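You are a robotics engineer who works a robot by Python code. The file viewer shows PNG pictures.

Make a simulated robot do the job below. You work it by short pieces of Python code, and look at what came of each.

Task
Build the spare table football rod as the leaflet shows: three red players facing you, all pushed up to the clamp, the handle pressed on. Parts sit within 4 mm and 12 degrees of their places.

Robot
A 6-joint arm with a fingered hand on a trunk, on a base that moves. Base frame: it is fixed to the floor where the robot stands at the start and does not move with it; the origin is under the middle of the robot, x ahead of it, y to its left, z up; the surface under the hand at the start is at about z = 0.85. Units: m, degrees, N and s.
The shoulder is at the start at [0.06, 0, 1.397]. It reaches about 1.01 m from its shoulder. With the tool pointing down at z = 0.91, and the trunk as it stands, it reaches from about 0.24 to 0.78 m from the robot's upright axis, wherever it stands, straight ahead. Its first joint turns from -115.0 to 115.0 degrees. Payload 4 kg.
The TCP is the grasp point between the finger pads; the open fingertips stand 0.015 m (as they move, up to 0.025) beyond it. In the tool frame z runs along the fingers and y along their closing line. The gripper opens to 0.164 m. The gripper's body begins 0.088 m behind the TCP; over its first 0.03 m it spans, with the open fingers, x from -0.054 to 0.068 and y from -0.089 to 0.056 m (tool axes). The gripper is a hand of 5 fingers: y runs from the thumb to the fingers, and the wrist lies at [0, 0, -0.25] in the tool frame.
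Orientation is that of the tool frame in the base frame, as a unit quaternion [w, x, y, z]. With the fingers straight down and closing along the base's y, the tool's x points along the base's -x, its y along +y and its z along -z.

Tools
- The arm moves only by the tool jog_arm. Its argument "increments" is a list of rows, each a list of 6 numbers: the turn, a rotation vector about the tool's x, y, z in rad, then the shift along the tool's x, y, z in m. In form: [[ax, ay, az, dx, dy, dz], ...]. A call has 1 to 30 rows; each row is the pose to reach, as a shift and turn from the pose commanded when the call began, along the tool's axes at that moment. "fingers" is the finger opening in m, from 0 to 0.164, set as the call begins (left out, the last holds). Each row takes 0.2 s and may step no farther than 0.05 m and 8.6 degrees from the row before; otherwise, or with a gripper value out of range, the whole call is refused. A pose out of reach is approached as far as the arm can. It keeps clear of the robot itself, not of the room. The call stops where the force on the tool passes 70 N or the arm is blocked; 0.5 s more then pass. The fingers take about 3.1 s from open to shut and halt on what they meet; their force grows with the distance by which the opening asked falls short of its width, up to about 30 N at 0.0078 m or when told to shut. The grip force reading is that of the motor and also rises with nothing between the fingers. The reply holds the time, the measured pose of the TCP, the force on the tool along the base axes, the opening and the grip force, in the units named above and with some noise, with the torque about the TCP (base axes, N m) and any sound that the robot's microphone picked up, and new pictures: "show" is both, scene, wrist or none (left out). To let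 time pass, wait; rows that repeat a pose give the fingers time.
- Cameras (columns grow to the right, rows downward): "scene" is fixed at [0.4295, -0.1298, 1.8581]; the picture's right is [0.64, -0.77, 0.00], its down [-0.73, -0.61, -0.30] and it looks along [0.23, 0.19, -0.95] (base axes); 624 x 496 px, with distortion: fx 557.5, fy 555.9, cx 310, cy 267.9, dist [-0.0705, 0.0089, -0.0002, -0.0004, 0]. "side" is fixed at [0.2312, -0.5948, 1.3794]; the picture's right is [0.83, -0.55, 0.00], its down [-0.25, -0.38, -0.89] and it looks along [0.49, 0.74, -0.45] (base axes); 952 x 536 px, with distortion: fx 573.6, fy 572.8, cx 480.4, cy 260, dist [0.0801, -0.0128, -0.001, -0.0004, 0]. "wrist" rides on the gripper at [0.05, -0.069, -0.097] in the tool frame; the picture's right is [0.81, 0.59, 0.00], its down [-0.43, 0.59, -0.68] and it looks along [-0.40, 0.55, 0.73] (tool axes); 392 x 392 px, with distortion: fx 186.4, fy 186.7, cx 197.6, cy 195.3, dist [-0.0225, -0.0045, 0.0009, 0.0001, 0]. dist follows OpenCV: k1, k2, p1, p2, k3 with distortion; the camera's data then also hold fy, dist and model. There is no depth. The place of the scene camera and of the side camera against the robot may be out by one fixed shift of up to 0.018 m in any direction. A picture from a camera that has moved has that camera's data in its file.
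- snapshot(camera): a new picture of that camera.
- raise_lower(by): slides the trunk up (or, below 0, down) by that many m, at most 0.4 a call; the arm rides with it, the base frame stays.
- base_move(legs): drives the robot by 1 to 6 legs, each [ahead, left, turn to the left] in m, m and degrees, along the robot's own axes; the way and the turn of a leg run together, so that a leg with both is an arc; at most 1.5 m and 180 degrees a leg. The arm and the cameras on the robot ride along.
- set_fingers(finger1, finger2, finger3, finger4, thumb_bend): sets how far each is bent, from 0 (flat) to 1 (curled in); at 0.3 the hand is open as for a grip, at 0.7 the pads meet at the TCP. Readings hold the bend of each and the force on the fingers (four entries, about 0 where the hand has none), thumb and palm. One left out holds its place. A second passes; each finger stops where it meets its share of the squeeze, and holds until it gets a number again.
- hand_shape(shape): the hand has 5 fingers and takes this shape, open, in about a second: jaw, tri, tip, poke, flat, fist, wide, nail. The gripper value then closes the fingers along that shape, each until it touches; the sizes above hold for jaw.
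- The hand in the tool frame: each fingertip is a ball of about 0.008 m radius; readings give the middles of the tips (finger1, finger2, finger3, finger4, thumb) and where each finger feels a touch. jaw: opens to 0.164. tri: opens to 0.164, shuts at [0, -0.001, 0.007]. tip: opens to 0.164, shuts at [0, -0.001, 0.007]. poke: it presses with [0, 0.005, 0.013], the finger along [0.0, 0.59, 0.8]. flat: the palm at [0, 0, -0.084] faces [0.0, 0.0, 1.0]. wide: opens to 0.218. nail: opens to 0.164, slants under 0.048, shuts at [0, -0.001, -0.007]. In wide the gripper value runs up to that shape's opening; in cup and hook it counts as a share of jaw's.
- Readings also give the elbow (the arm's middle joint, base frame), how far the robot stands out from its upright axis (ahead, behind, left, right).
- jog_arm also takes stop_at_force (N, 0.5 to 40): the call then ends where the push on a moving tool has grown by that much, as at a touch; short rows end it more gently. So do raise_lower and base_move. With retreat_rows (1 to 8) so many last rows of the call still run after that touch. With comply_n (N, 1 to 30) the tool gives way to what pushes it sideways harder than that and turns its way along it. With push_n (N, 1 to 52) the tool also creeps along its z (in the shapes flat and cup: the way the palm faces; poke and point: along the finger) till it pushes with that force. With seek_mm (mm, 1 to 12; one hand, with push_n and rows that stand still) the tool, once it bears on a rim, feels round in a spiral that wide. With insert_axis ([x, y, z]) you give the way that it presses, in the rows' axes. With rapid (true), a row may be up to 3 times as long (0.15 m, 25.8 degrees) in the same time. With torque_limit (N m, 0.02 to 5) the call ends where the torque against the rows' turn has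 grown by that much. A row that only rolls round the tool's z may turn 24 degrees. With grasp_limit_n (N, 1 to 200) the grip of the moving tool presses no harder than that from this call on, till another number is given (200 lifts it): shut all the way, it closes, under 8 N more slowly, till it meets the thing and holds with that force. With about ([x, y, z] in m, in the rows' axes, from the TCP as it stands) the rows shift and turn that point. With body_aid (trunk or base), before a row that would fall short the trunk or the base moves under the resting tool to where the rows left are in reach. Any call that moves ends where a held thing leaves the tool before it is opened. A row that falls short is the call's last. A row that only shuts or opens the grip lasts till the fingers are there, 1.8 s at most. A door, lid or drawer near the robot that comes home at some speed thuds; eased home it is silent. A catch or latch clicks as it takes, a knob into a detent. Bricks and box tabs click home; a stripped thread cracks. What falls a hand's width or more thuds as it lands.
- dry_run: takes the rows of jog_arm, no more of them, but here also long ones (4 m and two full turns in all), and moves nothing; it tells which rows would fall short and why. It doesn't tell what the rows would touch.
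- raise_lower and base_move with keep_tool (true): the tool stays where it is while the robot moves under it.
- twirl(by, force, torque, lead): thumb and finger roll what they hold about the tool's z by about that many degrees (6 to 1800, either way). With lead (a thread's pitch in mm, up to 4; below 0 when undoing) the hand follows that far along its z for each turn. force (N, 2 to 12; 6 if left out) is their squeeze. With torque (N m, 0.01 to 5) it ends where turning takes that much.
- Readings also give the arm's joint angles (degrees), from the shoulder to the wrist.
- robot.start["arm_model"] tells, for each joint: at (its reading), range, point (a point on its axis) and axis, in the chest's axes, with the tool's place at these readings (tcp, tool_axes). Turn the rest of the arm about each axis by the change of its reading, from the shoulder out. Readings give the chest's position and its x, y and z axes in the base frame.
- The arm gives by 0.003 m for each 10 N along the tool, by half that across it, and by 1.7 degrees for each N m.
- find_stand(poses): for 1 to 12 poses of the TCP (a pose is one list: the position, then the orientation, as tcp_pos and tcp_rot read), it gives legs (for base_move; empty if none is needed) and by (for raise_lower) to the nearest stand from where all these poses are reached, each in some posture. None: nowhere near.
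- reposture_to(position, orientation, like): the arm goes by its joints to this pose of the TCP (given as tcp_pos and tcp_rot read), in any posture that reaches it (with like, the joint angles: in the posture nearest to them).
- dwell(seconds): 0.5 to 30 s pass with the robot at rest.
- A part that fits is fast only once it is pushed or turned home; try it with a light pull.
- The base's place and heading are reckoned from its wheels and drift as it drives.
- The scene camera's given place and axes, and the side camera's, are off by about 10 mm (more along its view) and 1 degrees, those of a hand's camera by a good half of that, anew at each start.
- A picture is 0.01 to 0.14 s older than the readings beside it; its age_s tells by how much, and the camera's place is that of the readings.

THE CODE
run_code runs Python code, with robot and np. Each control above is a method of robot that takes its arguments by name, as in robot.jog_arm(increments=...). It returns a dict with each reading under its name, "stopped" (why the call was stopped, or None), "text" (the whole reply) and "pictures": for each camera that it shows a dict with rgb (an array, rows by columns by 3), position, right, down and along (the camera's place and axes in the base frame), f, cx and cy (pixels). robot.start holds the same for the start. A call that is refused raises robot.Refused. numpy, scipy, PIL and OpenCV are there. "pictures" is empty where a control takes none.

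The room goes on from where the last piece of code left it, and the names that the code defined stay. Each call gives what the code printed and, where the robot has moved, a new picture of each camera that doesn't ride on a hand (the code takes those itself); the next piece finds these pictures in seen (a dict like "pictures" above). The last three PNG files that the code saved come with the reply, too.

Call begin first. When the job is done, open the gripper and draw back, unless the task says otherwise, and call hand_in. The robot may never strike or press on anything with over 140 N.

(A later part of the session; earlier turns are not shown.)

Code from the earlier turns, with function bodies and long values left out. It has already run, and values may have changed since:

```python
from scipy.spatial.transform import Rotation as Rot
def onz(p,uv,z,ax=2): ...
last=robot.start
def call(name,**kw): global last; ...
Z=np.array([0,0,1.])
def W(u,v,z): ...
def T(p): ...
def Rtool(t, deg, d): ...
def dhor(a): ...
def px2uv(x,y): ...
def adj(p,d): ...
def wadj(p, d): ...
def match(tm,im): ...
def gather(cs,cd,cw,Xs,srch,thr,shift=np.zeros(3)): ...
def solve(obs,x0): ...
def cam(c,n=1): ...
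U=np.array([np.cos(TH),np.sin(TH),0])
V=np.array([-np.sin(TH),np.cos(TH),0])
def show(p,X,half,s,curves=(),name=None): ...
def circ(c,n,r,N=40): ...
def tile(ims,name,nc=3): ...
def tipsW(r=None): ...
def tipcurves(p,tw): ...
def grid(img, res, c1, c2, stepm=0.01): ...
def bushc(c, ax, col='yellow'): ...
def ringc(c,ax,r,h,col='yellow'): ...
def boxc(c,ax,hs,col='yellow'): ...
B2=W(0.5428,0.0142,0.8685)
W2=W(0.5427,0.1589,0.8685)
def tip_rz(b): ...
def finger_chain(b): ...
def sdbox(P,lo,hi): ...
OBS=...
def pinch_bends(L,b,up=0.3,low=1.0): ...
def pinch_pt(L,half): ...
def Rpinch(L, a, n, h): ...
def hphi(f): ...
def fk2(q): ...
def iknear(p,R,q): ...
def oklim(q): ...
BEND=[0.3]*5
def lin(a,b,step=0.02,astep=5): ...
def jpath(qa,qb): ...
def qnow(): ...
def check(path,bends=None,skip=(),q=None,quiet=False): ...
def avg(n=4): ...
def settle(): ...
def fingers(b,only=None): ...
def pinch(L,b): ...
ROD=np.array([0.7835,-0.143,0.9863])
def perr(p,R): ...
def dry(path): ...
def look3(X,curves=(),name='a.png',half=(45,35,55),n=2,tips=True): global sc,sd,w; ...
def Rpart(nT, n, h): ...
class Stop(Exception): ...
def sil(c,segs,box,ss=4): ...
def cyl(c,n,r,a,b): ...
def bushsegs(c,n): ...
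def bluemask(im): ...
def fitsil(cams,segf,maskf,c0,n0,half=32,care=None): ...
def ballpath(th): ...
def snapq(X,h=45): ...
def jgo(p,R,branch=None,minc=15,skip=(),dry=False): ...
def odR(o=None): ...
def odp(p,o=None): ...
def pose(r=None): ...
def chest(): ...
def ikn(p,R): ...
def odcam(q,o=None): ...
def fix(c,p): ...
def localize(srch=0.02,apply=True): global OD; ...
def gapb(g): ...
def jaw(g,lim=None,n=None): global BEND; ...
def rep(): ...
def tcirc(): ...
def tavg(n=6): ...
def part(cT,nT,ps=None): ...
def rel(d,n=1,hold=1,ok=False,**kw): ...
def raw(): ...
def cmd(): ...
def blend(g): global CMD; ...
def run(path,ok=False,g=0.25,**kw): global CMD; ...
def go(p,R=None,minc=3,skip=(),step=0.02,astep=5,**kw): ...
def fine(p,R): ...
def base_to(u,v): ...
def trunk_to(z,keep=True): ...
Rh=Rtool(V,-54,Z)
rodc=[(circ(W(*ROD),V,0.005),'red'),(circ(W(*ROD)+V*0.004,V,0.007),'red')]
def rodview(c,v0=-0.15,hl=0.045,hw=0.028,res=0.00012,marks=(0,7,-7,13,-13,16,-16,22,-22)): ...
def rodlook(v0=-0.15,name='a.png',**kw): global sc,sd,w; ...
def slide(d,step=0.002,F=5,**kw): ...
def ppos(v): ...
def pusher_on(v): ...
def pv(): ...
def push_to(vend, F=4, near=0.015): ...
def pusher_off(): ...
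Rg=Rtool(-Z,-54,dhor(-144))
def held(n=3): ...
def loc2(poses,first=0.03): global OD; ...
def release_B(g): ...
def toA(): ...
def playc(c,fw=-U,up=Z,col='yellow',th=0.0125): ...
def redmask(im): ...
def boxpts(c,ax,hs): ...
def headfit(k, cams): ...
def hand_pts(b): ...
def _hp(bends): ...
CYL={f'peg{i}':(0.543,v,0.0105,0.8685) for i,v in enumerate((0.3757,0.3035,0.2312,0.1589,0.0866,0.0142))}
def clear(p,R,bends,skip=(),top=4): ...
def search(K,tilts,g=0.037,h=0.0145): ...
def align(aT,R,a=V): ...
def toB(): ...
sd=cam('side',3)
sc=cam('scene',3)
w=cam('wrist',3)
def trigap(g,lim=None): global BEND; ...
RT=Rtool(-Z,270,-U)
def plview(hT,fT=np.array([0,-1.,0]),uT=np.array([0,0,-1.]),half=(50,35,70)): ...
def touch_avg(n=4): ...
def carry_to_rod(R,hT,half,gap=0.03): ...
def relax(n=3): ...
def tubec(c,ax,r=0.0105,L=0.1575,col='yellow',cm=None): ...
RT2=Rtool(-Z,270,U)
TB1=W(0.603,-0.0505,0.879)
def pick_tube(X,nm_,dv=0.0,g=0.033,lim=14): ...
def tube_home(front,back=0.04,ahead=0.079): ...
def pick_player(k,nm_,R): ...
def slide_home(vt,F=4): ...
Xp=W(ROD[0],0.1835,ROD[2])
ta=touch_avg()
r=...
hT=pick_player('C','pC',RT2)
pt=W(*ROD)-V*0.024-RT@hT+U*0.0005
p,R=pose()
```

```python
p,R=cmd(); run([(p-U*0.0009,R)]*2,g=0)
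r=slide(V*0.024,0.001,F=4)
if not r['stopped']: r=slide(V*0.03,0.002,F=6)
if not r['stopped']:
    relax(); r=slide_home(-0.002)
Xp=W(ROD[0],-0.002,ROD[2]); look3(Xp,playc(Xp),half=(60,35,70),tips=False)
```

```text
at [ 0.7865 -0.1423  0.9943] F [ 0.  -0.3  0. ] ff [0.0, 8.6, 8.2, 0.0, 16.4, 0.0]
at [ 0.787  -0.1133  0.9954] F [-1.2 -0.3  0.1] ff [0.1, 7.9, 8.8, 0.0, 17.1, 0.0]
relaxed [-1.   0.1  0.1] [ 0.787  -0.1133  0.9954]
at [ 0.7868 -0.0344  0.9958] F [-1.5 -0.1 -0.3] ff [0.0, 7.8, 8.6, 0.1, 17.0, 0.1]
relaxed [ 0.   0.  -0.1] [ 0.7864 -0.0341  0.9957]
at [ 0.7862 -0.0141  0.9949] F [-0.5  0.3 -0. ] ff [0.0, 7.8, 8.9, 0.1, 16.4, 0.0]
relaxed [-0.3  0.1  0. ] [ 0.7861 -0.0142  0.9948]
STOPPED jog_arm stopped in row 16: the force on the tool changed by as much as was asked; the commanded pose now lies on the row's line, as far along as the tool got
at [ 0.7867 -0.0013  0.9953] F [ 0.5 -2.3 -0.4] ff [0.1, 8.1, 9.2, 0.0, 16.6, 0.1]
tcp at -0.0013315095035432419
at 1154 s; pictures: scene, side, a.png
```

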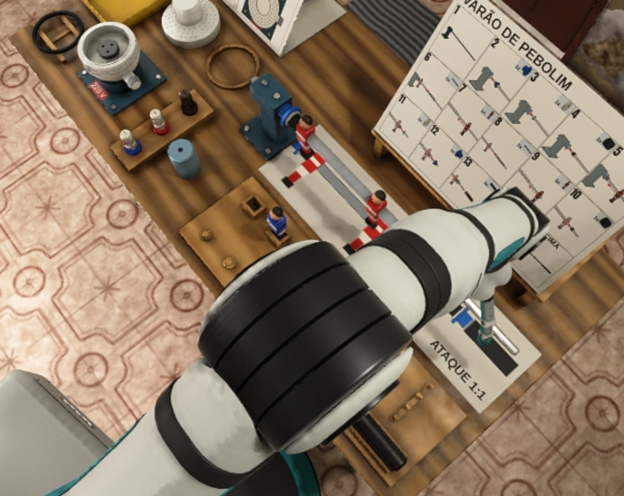

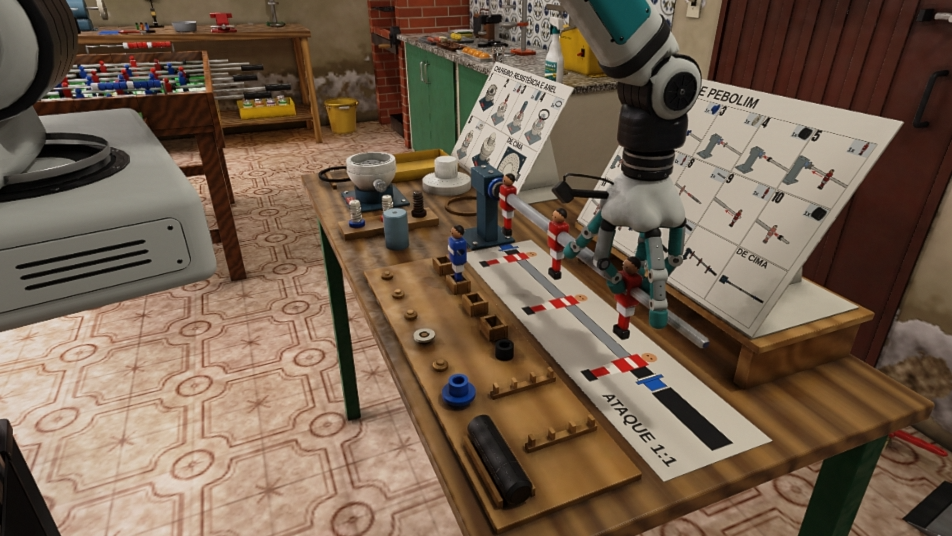

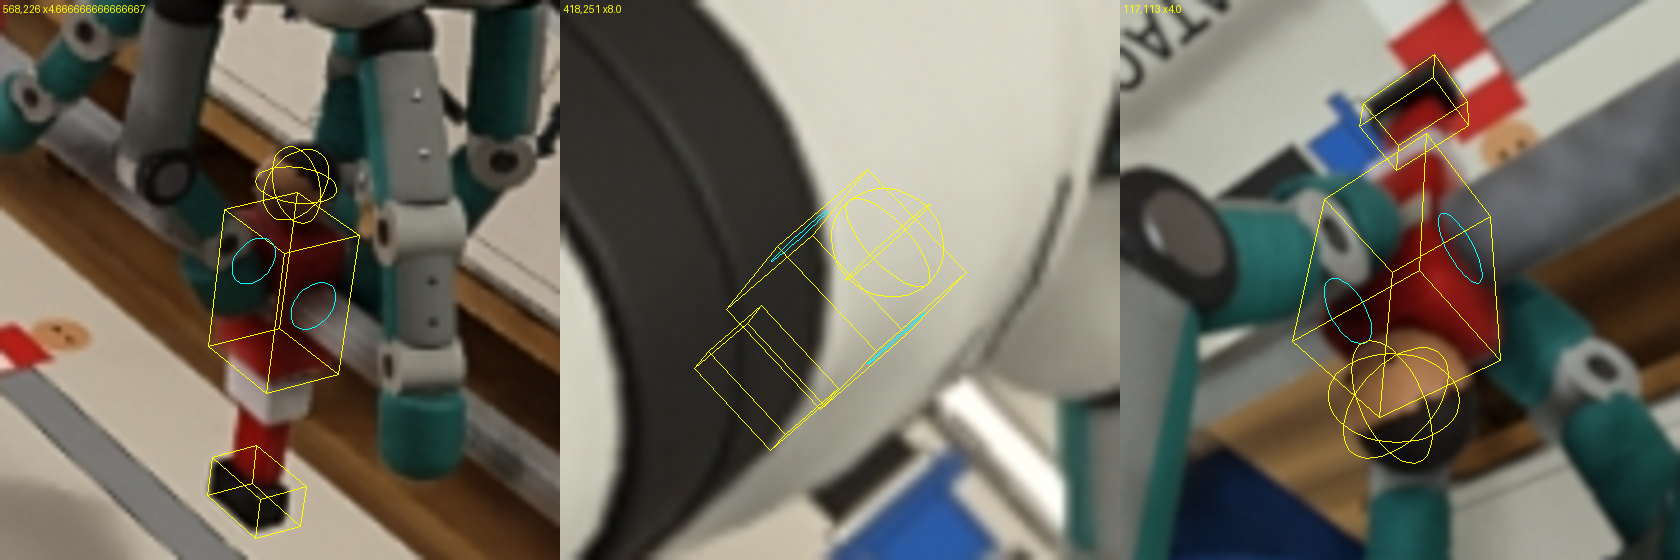

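```python
trigap(0.046); p,R=cmd(); go(p+Z*0.12,R,step=0.012,minc=0)
OBS['plr3']=((0.770,-0.016,0.905),(0.797,0.012,1.03)); OBS['tubes']=((0.773,0.0,0.976),(0.794,0.36,0.997))
OBS['cradle1']=((0.582,-0.009,0.85),(0.68,0.006,0.882)); OBS['cradle2']=((0.582,-0.108,0.85),(0.68,-0.094,0.882))
CYL.pop('K2'); K2=W(0.6395,0.0787,0.8595)
call('hand_shape',shape='jaw'); jaw(0.036)
best=[]
for yaw in range(-180,-107,4):
    Rk=Rtool(-Z,-54,dhor(yaw)); pk=K2+Z*0.0135-Rk@[0,0,0.0065]; c=clear(pk,Rk,BEND,skip=('tray',),top=2); best.append((c[0][1][0],yaw,c))
print(max(best)); Rk=Rtool(-Z,-54,dhor(max(best)[1])); pk=K2+Z*0.0135-Rk@[0,0,0.0065]
jgo(pk+Z*0.2,Rk,0); go(pk+Z*0.022,Rk); print(fine(pk+Z*0.022,Rk))
look3(K2+Z*0.02,ringc(K2,Z,.013,.02),half=(55,40,55))
```

```text
(0.2, -132, [('pDs', (0.2, 'f3.1')), ('table', (11.8, 'f1.2'))])
jgo 13 [  2.  25. 118.   0.  37. -75.] ((59.0, 'f3.2'), 'plr3')
(array([0.4, 0.4, 0.5]), array([ 0.11, -0.02, -0.1 ]))
at 1173 s; pictures: scene, side, a.png
```

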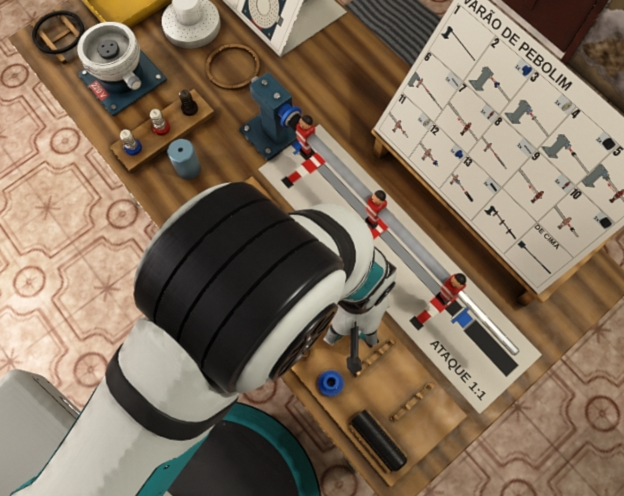

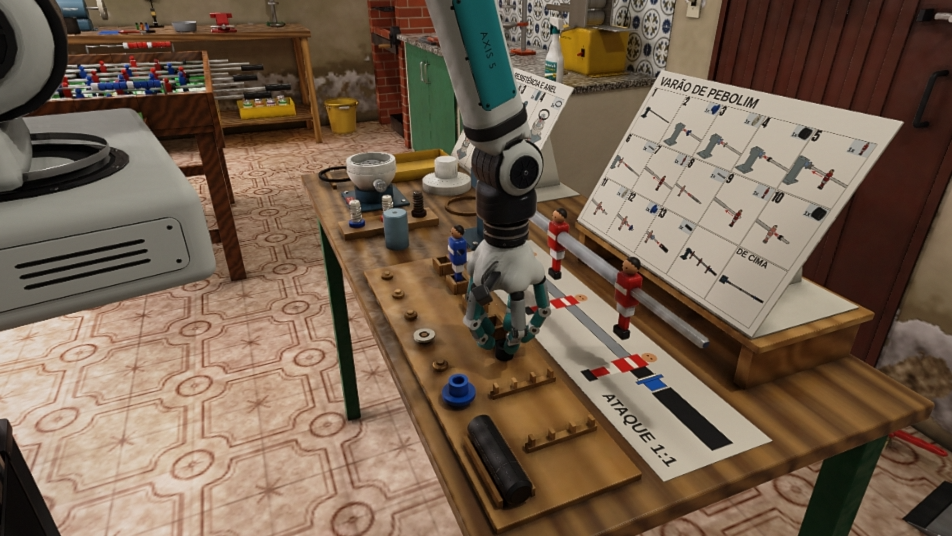

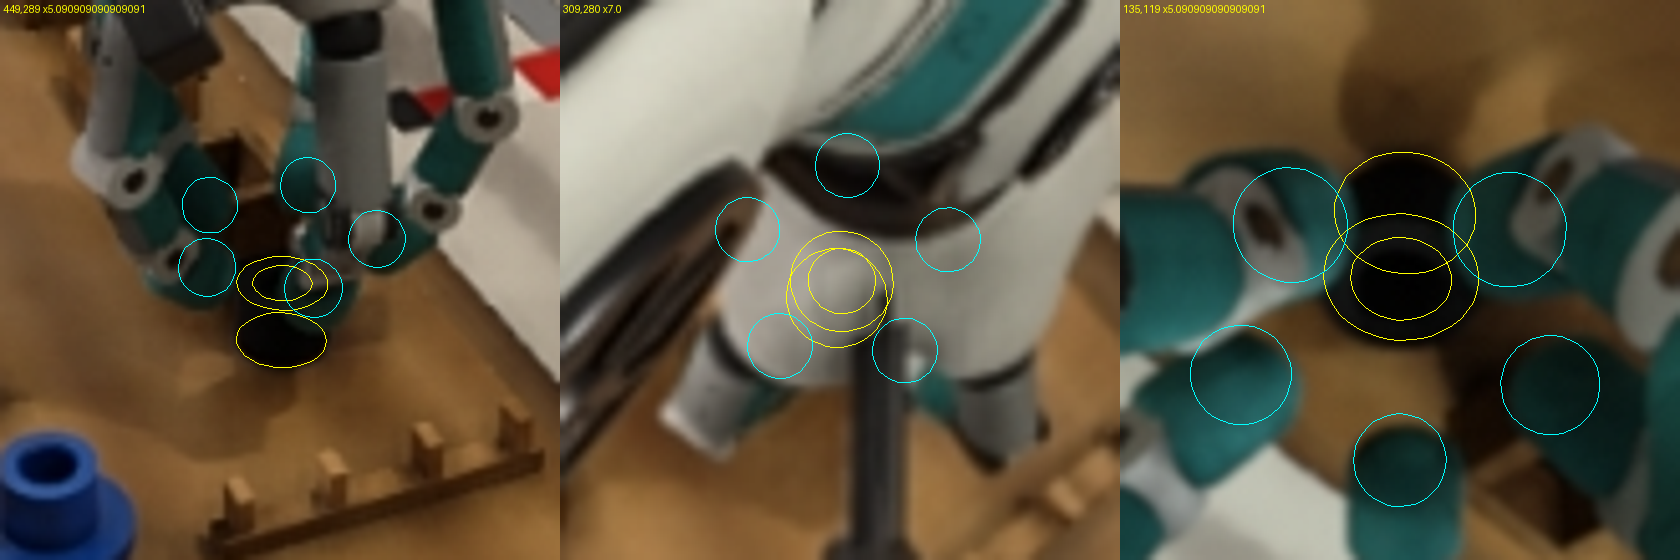

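```python
r=go(pk,Rk,minc=-3,step=0.002,stop_at_force=3); print(perr(pk,Rk),last['finger forces'])
jaw(0.008,lim=10); rep()
go(pk+Z*0.015,Rk,step=0.003,minc=-3); held(5); go(pk+Z*0.06,Rk,step=0.01); held(5)
toB()
jgo(W(ROD[0],-0.205,ROD[2]),Rh,0); held()
tc,ts=tavg(4); print(tc)
pt=W(*ROD)-V*0.007-Rh@(tc[:3]+[0,0,0.012])-Z*0.0007
go(pt,Rh,step=0.01,skip=('rod',)); print(perr(pt,Rh)); rodlook()
```

```text
(array([-0.4,  0.2,  0. ]), array([ 0.11, -0.02, -0.1 ])) [0.0, 0.0, 0.0, 0.0, 0.1, 0.0]
gap 0.0209 gf 10.5 ff [9.9, 10.2, 8.6, 10.4, 8.9, 0.0] F [-0.37, 0.15, -0.25] r [0.0183 0.0184 0.0184 0.0181 0.0178] z [0.0073 0.0065 0.0053 0.007  0.0053] 
 touch [[0.0123, -0.0053, 0.0067], [0.0091, 0.0101, 0.0071], [-0.0073, 0.0109, 0.0074], [-0.0121, -0.0028, 0.007], [-0.0006, -0.0129, 0.0058]]
jgo 5 [-12.  25. 115.   0.  40. -48.] ((118.0, 'f3.1'), 'plr2')
base [ 0.1267 -0.6586  0.    ] 2.9 tcp [ 0.6198 -0.4579  1.1   ]
chest z 1.1623 tcp [ 0.6202 -0.4579  1.1004] [-12.2, 9.8, 0.0, 107.4, 0.0, 63.1, -48.8]
jgo 20 [-12.  35.  91.  58.  50.  40.] ((102.3, 'f1.2'), 'rod')
localize 7 pts, rms px 0.25 dx dy mm [ 27.6 -37.5] yaw -2.12
jgo 3 [-11.  47.  83.  77.  55.  24.] ((52.1, 'f2.2'), 'rod')
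localize 7 pts, rms px 0.28 dx dy mm [ 25.6 -37.6] yaw -2.13
OD [ 26.6 -37.6] -2.13
jgo 5 [ -8.  66.  73. 105.  78.   3.] ((31.3, 'f2.2'), 'rod')
[-0.0001  0.0002  0.0068  0.0129]
(array([-0.3,  0.6,  0.8]), array([ 0.13, -0.11, -0.12]))
at 1209 s; pictures: scene, side, a.png
```

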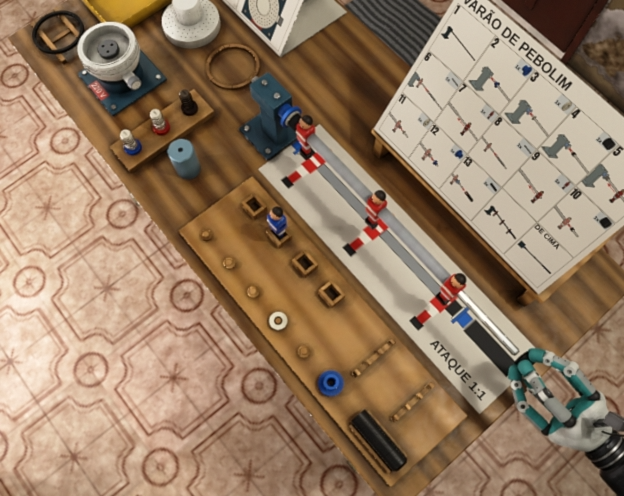

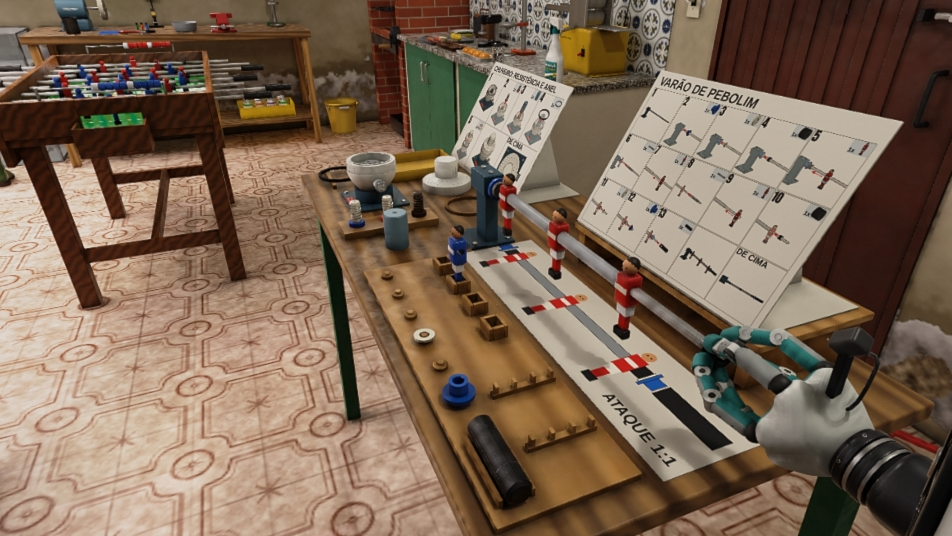

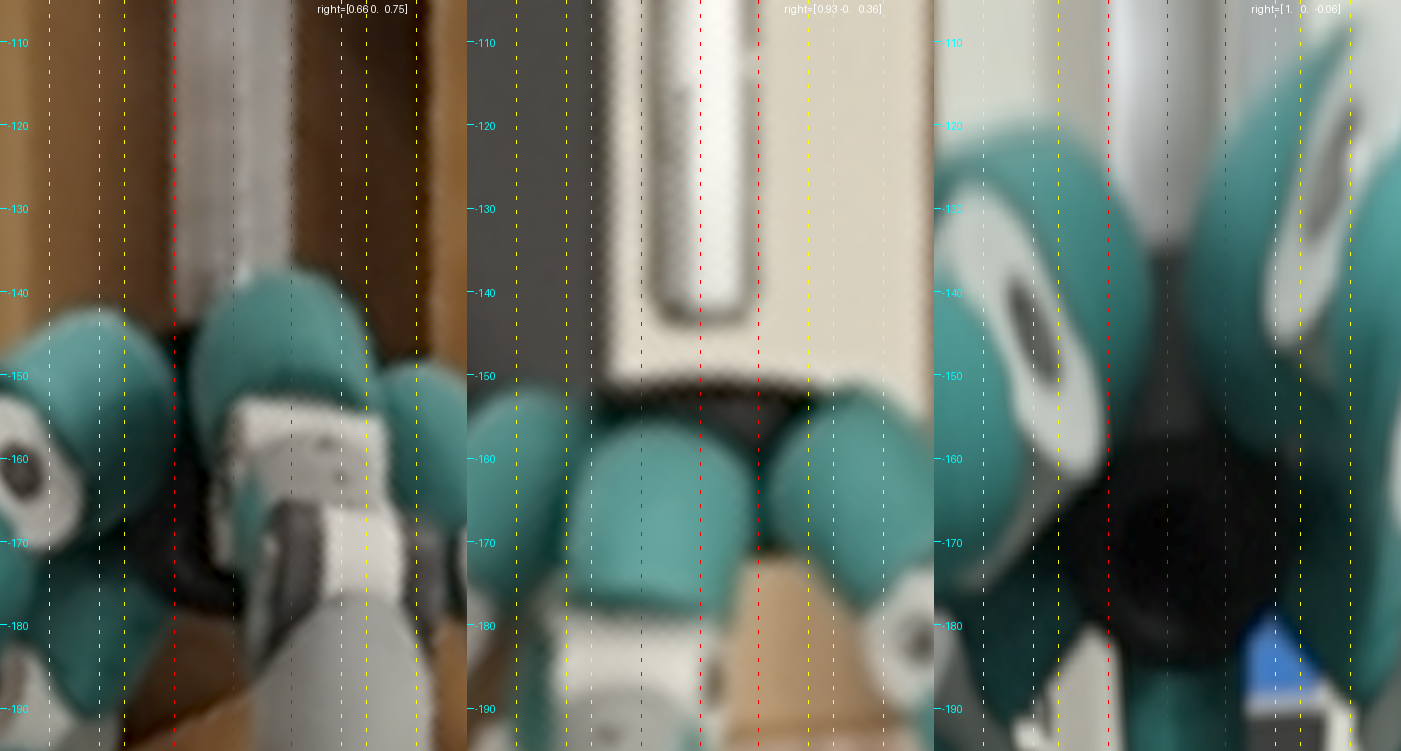

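```python
p,R=cmd(); run([(p-U*0.001,R)]*2,g=0)
r=slide(V*0.026,0.001,F=4)
if not r['stopped']: r=slide(V*0.05,0.004,F=5)
if r['stopped']: raise Stop('threading')
release_B(0.05); toA()
pusher_on(-0.12)
push_to(-0.036)
pusher_off()
call('hand_shape',shape='jaw'); jaw(0.05)
CYL.pop('wash2')
jgo(W(0.543,0.159,1.05),Rg,0)
pg=W(0.5427,0.1589,0.8768)
go(pg+Z*0.02,Rg); print(fine(pg+Z*0.02,Rg))
look3(W2,ringc(W2,Z,.016,.004),half=(40,30,55))
tile([rodview(sc,-0.03),rodview(sd,-0.03)],'b.png')
```

```text
at [ 0.7818 -0.1441  0.9846] F [ 1.7 -0.8  0.1] ff [11.1, 10.6, 8.6, 10.6, 8.5, 0.0]
at [ 0.7819 -0.0938  0.9858] F [ 2.3 -0.6 -0.8] ff [10.4, 10.8, 8.7, 10.2, 8.1, 0.0]
jgo 8 [-11.  26.  96.  55.  52.  43.] ((32.5, 'f2.2'), 'rod')
jgo 16 [-11.  14. 100.   0.  67. -14.] ((161.9, 'f2.2'), 'rod')
chest z 1.3266 tcp [ 0.6617 -0.4707  1.1193] [-10.6, 26.4, 0.0, 107.9, -0.3, 45.6, -13.9]
base [ 0.1217 -0.0211  0.    ] 3.5 tcp [0.6505 0.1886 1.1185]
jgo 4 [ -0.  29. 107.   0.  43. -24.] ((93.7, 'f3.2'), 'plr2')
localize 12 pts, rms px 0.08 dx dy mm [ 26.9 -28.1] yaw -2.31
jgo 4 [ -2.  44.  86.   3.  61. -24.] ((36.0, 'f3.2'), 'plr2')
localize 7 pts, rms px 0.07 dx dy mm [ 27.1 -25.9] yaw -2.42
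OD [ 27. -27.] -2.37
jgo 29 [ 38.  45.  88.  40.  60. 108.] ((27.8, 'f2.2'), 'plr3')
tips [[-18.0, 0.2, -5.4], [16.7, 0.2, 1.9]] [0.0, 0.1, 0.0, 0.0, 0.0, 0.0]
v -0.0588 F [-0.4  0.2  0.2] [0.0, 0.0, 0.0, 0.0, 0.0, 0.0]
STOPPED jog_arm stopped in row 21: the force on the tool changed by as much as was asked; the commanded pose now lies on the row's line, as far along as the tool got
at [ 0.7819 -0.0461  0.9893] F [ 0.  -2.9  0.4] ff [0.0, 0.0, 2.7, 0.0, 0.6, 0.0]
rear face at -0.0287
STOPPED jog_arm stopped in row 3: the held thing left the tool; the commanded pose is now the measured one
jgo 36 [-11.  23. 129.   0.  28. -49.] ((37.2, 'f1.2'), 'plr3')
(array([-0.7, -0.4, -0.7]), array([-0.14, -0.08, -0.04]))
at 1296 s; pictures: scene, side, a.png, b.png
```

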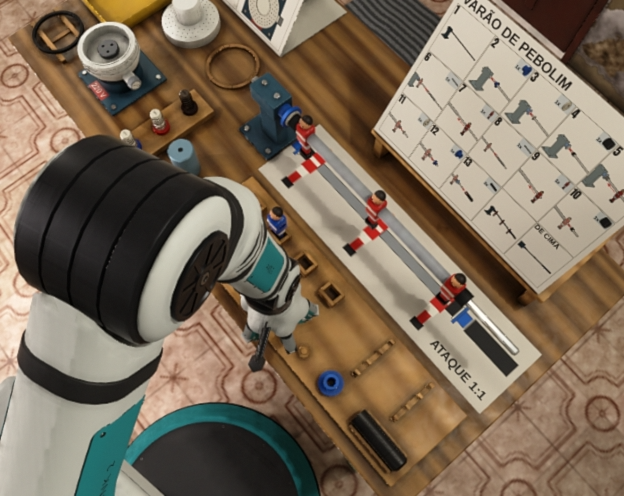

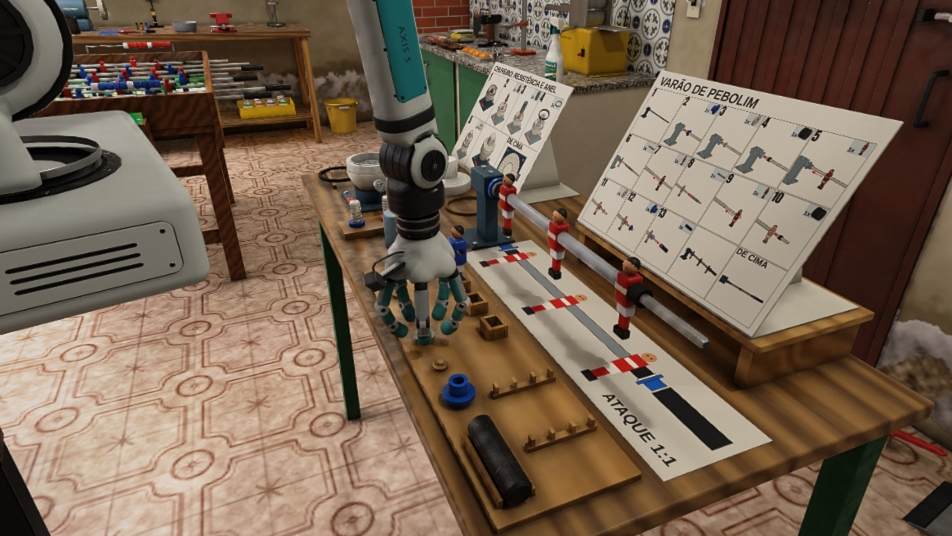

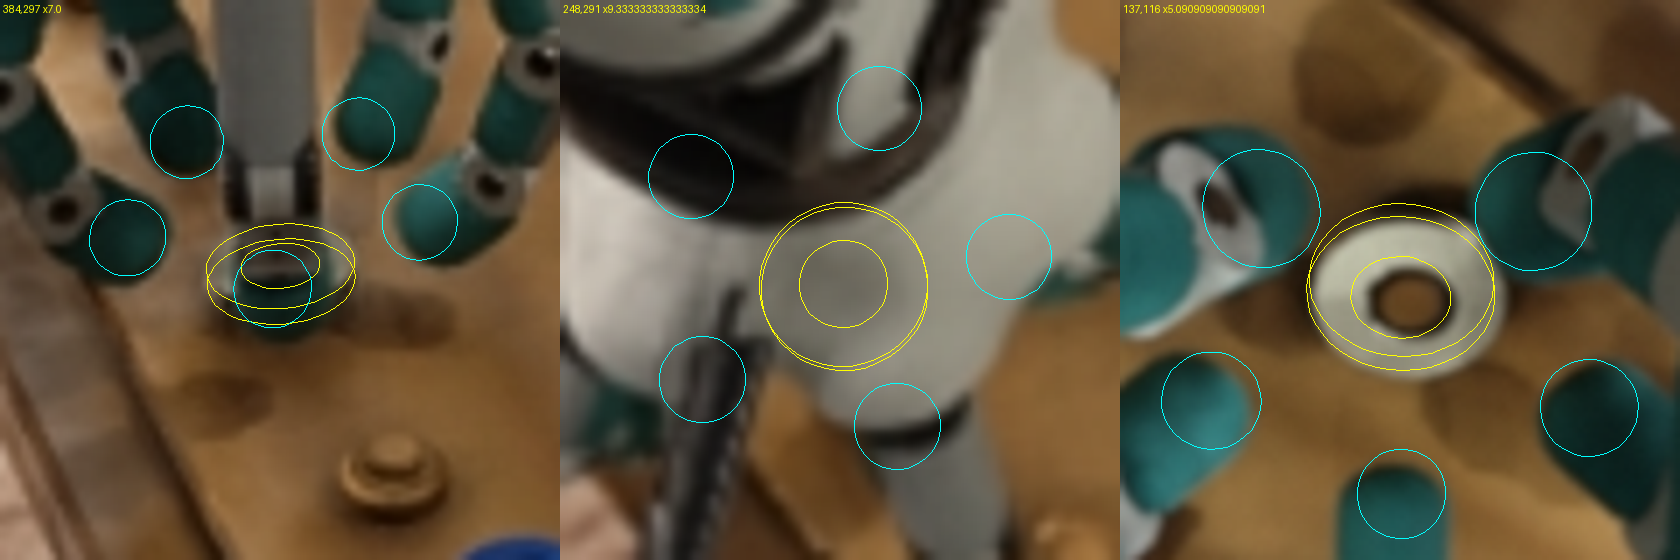

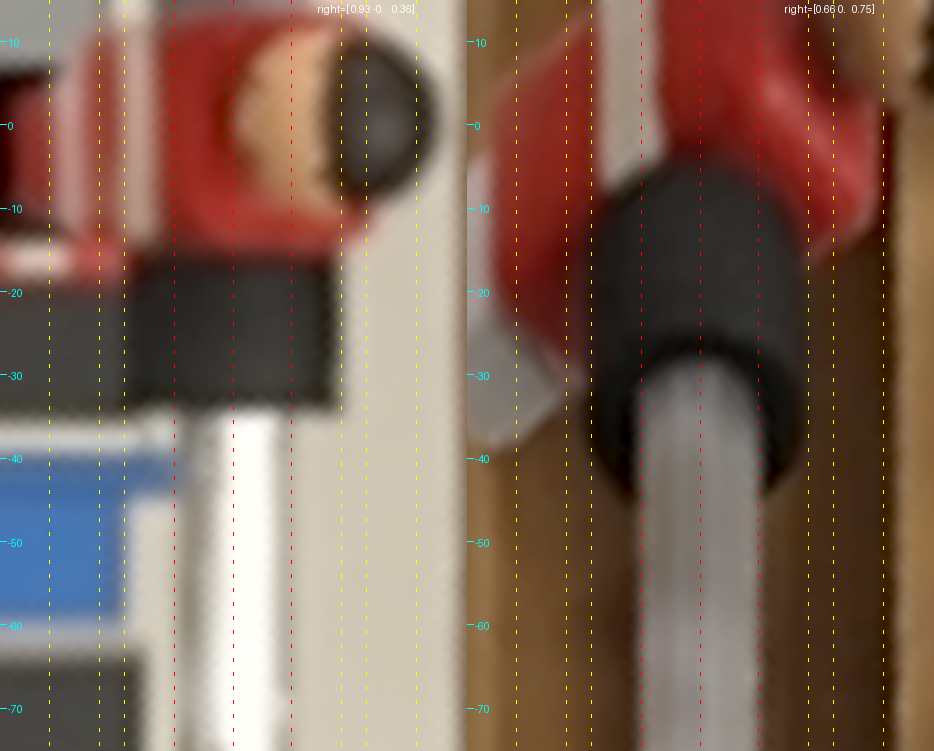

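```python
X=onz(w,(137+(1411-1120)/5.0909-0.5,116+301/5.0909-0.5),0.8725); d=(X-W2)*[1,1,0]+(cmd()[0]-pose()[0])*[1,1,0]; print(T(X),T(d))
pg=pg+d*0.8
go(pg+Z*0.004,Rg,step=0.004,minc=-3,stop_at_force=3)
r=slide(-Z*0.010,0.0006,F=2.5); zt=pose()[0][2]; print('touch z',zt)
pg[2]=zt+0.0016 if r['stopped'] and abs(zt-0.8752)<0.002 else 0.8768
run([(pg+Z*0.003,Rg),(pg,Rg),(pg,Rg)],g=0)
jaw(0.012,lim=10); rep()
go(pg+Z*0.012,Rg,step=0.003,minc=-3); held(5); go(pg+Z*0.035,Rg,step=0.008); held(5)
toB()
jgo(W(ROD[0],-0.2,ROD[2]),Rh,0); held()
tc,ts=tavg(4); print(tc)
pt=W(*ROD)-V*0.009-Rh@(np.r_[tc[:2],tc[2]+0.002])-Z*0.0005
go(pt,Rh,step=0.01,skip=('rod',)); print(perr(pt,Rh)); rodlook()
```

```text
[0.542  0.1606 0.8725] [0.0001 0.0021 0.    ]
STOPPED jog_arm stopped in row 11: the force on the tool changed by as much as was asked; the commanded pose now lies on the row's line, as far along as the tool got
at [0.5426 0.1593 0.8751] F [ 0.1 -0.1  0.4] ff [0.0, 0.2, 0.0, 0.0, 0.0, 0.0]
touch z 0.8751
gap 0.0287 gf 9.9 ff [7.7, 8.8, 8.8, 8.5, 9.0, 0.1] F [-0.01, -0.11, -0.2] r [0.0211 0.0196 0.0198 0.02   0.021 ] z [0.0063 0.0061 0.0058 0.0065 0.0056] 
 touch [[0.0155, -0.0049, 0.0061], [0.0093, 0.0124, 0.0069], [-0.0087, 0.0123, 0.0058], [-0.0138, -0.0052, 0.0056], [-0.0002, -0.0159, 0.0059]]
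jgo 4 [-12.  26. 113.   0.  41. -48.] ((122.2, 'f3.2'), 'pBlueh')
base [ 0.1259 -0.6494  0.    ] 4.0 tcp [ 0.6238 -0.4363  1.101 ]
chest z 1.1608 tcp [ 0.6242 -0.4364  1.1012] [-11.9, 10.6, 0.0, 106.4, 0.0, 62.7, -48.3]
jgo 20 [-10.  34.  92.  58.  51.  39.] ((101.6, 'f1.2'), 'rod')
localize 6 pts, rms px 0.27 dx dy mm [ 24.2 -37.8] yaw -2.45
jgo 3 [-9. 47. 83. 76. 56. 24.] ((51.9, 'f2.2'), 'rod')
localize 6 pts, rms px 0.38 dx dy mm [ 26.6 -36.9] yaw -2.41
OD [ 25.4 -37.3] -2.43
jgo 5 [ -6.  66.  73. 104.  78.   3.] ((28.5, 'f2.2'), 'rod')
[ 0.0006 -0.0001  0.0058  0.0153]
(array([0.3, 0.4, 1. ]), array([0.08, 0.07, 0.06]))
at 1334 s; pictures: scene, side, a.png
```

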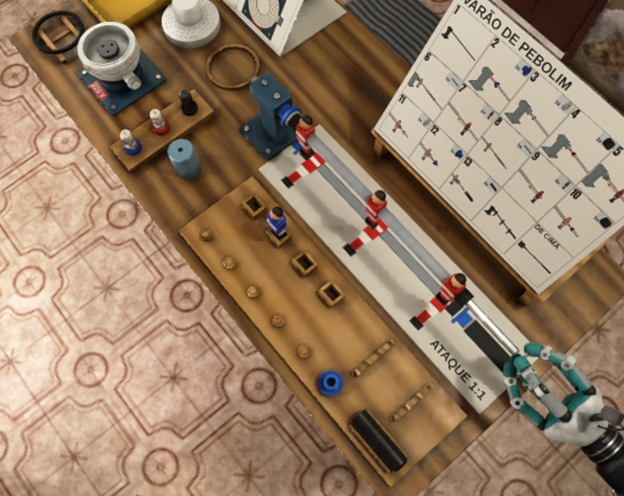

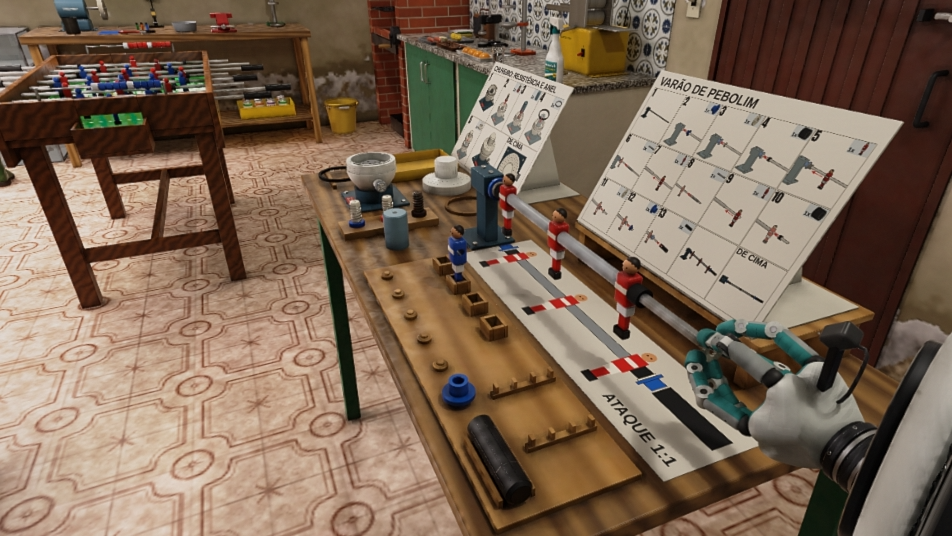

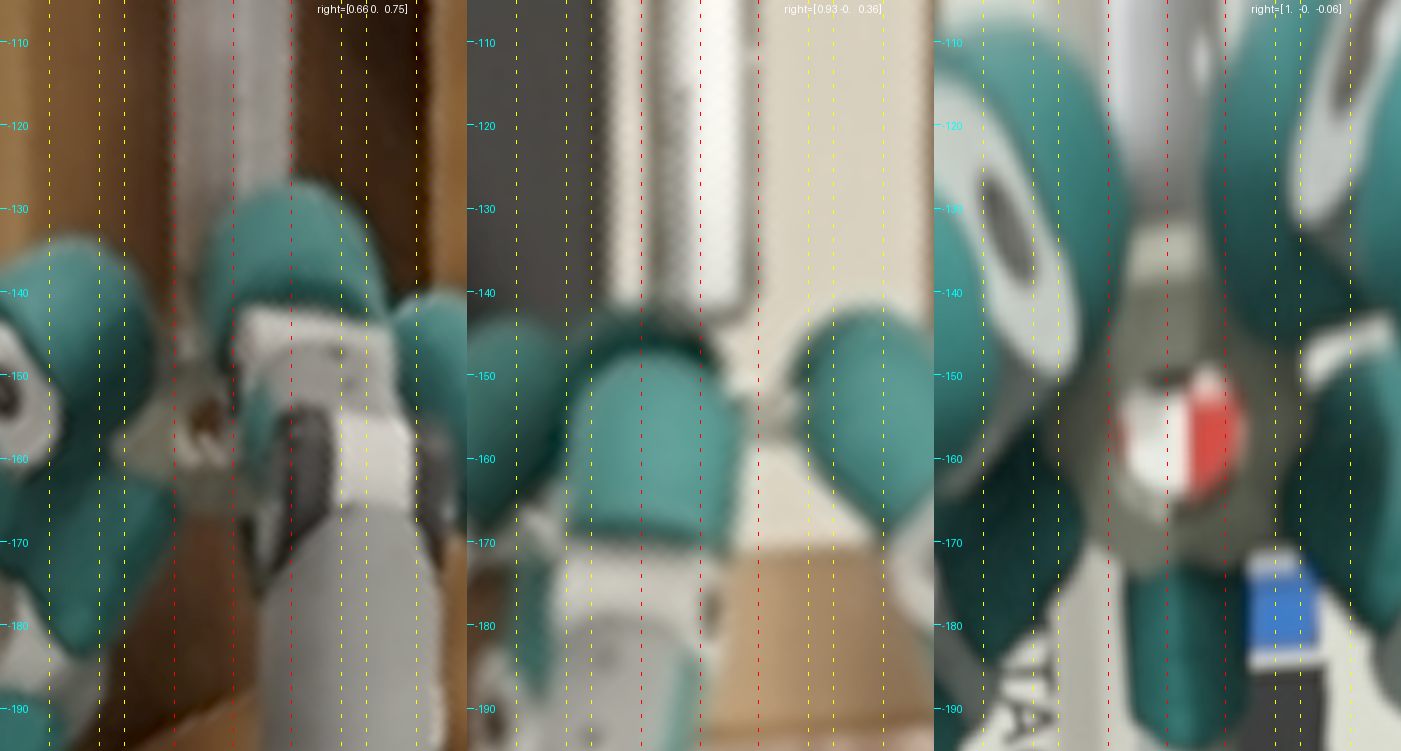

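```python
p,R=cmd(); run([(p-U*0.0016-Z*0.0005,R)]*2,g=0)
r=slide(V*0.024,0.001,F=3)
if not r['stopped']: r=slide(V*0.044,0.004,F=4)
if r['stopped']: raise Stop('threading')
release_B(0.055); toA()
pusher_on(-0.115)
push_to(-0.039)
pusher_off()
call('hand_shape',shape='jaw'); jaw(0.044)
CYL.pop('bush2');CYL.pop('bush2n')
jgo(W(0.543,0.014,1.05),Rg,0)
pg=W(0.5428,0.0142,0.8925)
print(ikn(pg,Rg),clear(pg,Rg,BEND))
go(pg+Z*0.022,Rg); print(fine(pg+Z*0.022,Rg))
look3(B2+Z*0.02,bushc(B2,Z),half=(45,30,55))
tile([rodview(sc,-0.03),rodview(sd,-0.03)],'b.png')
```

```text
at [ 0.7816 -0.1372  0.9857] F [ 1.6 -0.2  0.1] ff [8.5, 10.0, 7.9, 7.8, 8.3, 0.1]
at [ 0.782  -0.094   0.9835] F [ 0.4  0.3 -0. ] ff [8.3, 9.0, 8.0, 8.0, 8.5, 0.1]
jgo 8 [-9. 26. 96. 55. 54. 42.] ((35.2, 'f2.2'), 'rod')
jgo 16 [ -8.  14. 100.   0.  66. -16.] ((162.0, 'f2.2'), 'rod')
chest z 1.3271 tcp [ 0.66   -0.4697  1.1192] [-8.0, 26.5, 0.0, 108.2, -0.2, 45.3, -15.6]
base [ 0.1224 -0.0131  0.    ] 3.9 tcp [0.6611 0.1755 1.1191]
jgo 3 [  1.  29. 109.   0.  43. -25.] ((92.0, 'f3.2'), 'plr2')
localize 10 pts, rms px 0.07 dx dy mm [ 24.9 -28.3] yaw -2.68
jgo 4 [ -1.  44.  87.   3.  60. -24.] ((35.0, 'f3.2'), 'plr2')
localize 7 pts, rms px 0.07 dx dy mm [ 24.1 -28.1] yaw -2.75
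OD [ 24.5 -28.2] -2.72
jgo 29 [ 38.  45.  88.  40.  59. 107.] ((25.4, 'f2.2'), 'plr3')
tips [[-16.6, 1.9, -4.1], [18.0, 3.1, 4.0]] [0.0, 0.0, 0.0, 0.0, 0.1, 0.0]
v -0.0623 F [0.4 0.2 0.2] [0.0, 0.0, 0.0, 0.1, 0.0, 0.0]
STOPPED jog_arm stopped in row 18: the force on the tool changed by as much as was asked; the commanded pose now lies on the row's line, as far along as the tool got
at [ 0.7842 -0.0538  0.9895] F [ 0.  -3.7  0. ] ff [0.0, 0.0, 3.6, 0.0, 0.0, 0.0]
rear face at -0.0364
jgo 36 [ 11.  19. 135.   0.  25. -71.] ((51.9, 'f1.2'), 'plr3')
[array([ 11.,  47., 127.,   0.,   6., -71.]), array([  11.,   47.,  127., -180.,   -6.,  109.])] [('cradle1', (4.0, 'f4.2')), ('peg5', (16.6, 'f3.2')), ('tray', (16.8, 'f1.2')), ('pin5', (17.7, 'f3.2'))]
(array([-1.2, -0.2,  0. ]), array([ 0.11, -0.03, -0.16]))
at 1417 s; pictures: scene, side, a.png, b.png
```

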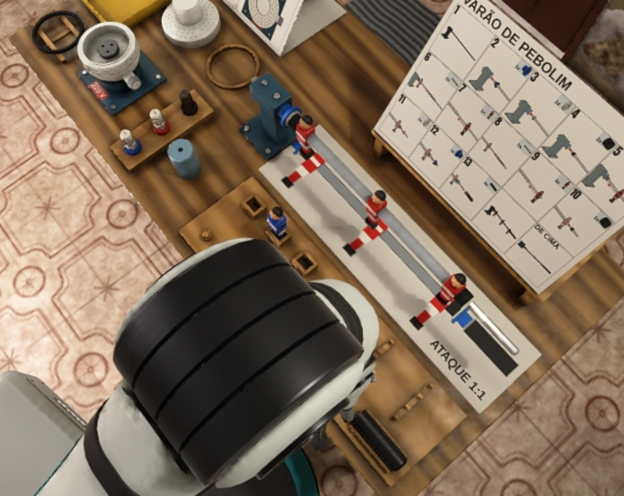

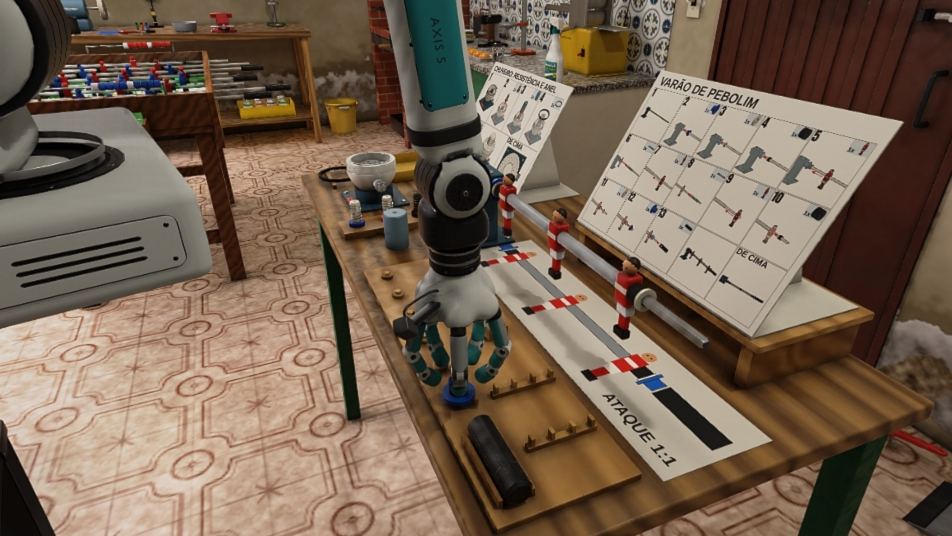

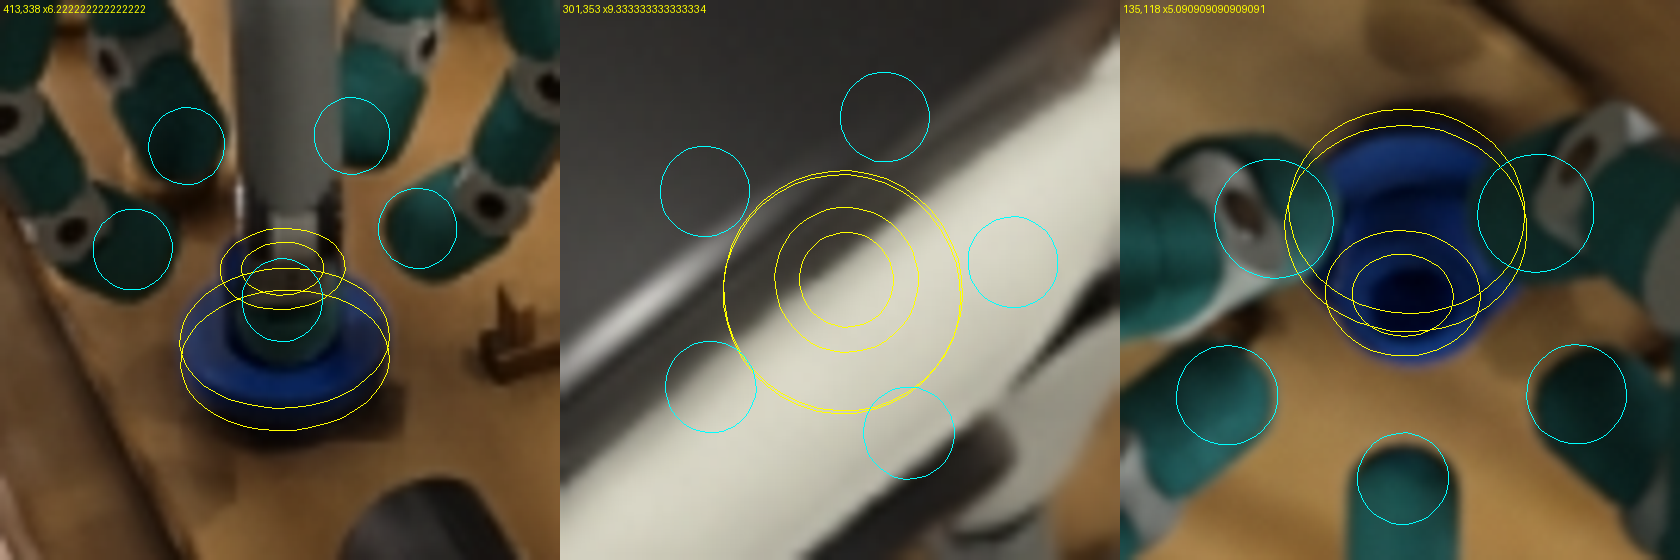

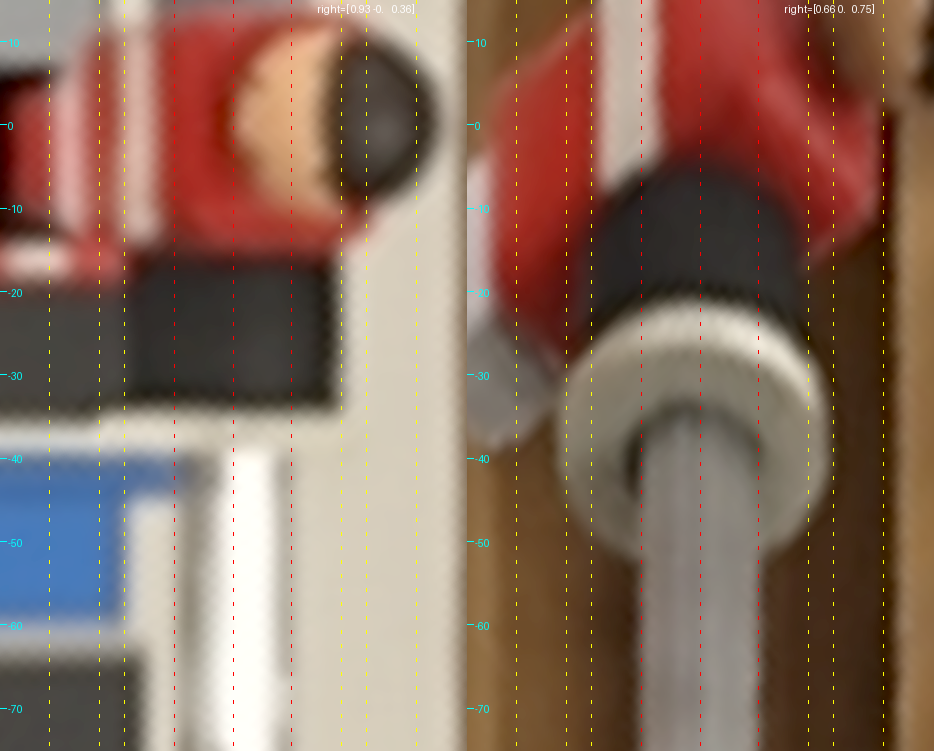

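```python
X=onz(w,(135+(1408-1120)/5.0909-0.5,118+299/5.0909-0.5),0.8925); d=(X-B2)*[1,1,0]+(cmd()[0]-pose()[0])*[1,1,0]; print(T(d))
pg=pg+d*0.6
go(pg,Rg,step=0.003,minc=-3,stop_at_force=3); print(perr(pg,Rg))
jaw(0.008,lim=10); rep()
go(pg+Z*0.012,Rg,step=0.003,minc=-3); held(5); go(pg+Z*0.05,Rg,step=0.008); held(5)
toB()
jgo(W(ROD[0],-0.207,ROD[2]),Rh,0); held()
tc,ts=tavg(4); print(tc)
pt=W(*ROD)-V*0.008-Rh@(tc[:3]+[0,0,0.0175])-Z*0.0007-U*0.0007
go(pt,Rh,step=0.01,skip=('rod',)); print(perr(pt,Rh)); rodlook()
```

```text
[0.0011 0.0012 0.    ]
(array([-0.6,  1.2,  0.8]), array([ 0.11, -0.03, -0.16]))
gap 0.023 gf 10.1 ff [8.2, 8.4, 8.8, 8.3, 8.8, 0.0] F [-0.11, 0.29, -0.03] r [0.0182 0.0188 0.018  0.0173 0.0163] z [0.0058 0.0057 0.0064 0.0054 0.0064] 
 touch [[0.0116, -0.004, 0.0055], [0.0079, 0.0104, 0.0065], [-0.0069, 0.0101, 0.0061], [-0.0106, -0.0032, 0.0054], [0.0006, -0.0114, 0.006]]
jgo 8 [-12.  25. 114.   0.  41. -49.] ((123.1, 'f2.2'), 'pBlueh')
base [ 0.1281 -0.645   0.    ] 4.4 tcp [ 0.6236 -0.4389  1.1007]
chest z 1.1605 tcp [ 0.6239 -0.4387  1.1006] [-11.4, 10.2, 0.0, 106.9, 0.0, 63.0, -48.9]
jgo 20 [-10.  34.  93.  58.  51.  39.] ((102.7, 'f2.2'), 'rod')
localize 8 pts, rms px 0.27 dx dy mm [ 23.3 -43.2] yaw -3.05
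jgo 3 [-9. 46. 83. 76. 56. 24.] ((52.1, 'f2.2'), 'rod')
localize 5 pts, rms px 0.19 dx dy mm [ 25.2 -42. ] yaw -2.97
OD [ 24.3 -42.6] -3.01
jgo 5 [ -5.  66.  74. 103.  79.   3.] ((32.7, 'f2.2'), 'rod')
[0.0002 0.0007 0.0058 0.0123]
(array([-2.1,  1.1,  0.9]), array([ 0.04,  0.18, -0.11]))
at 1454 s; pictures: scene, side, a.png
```

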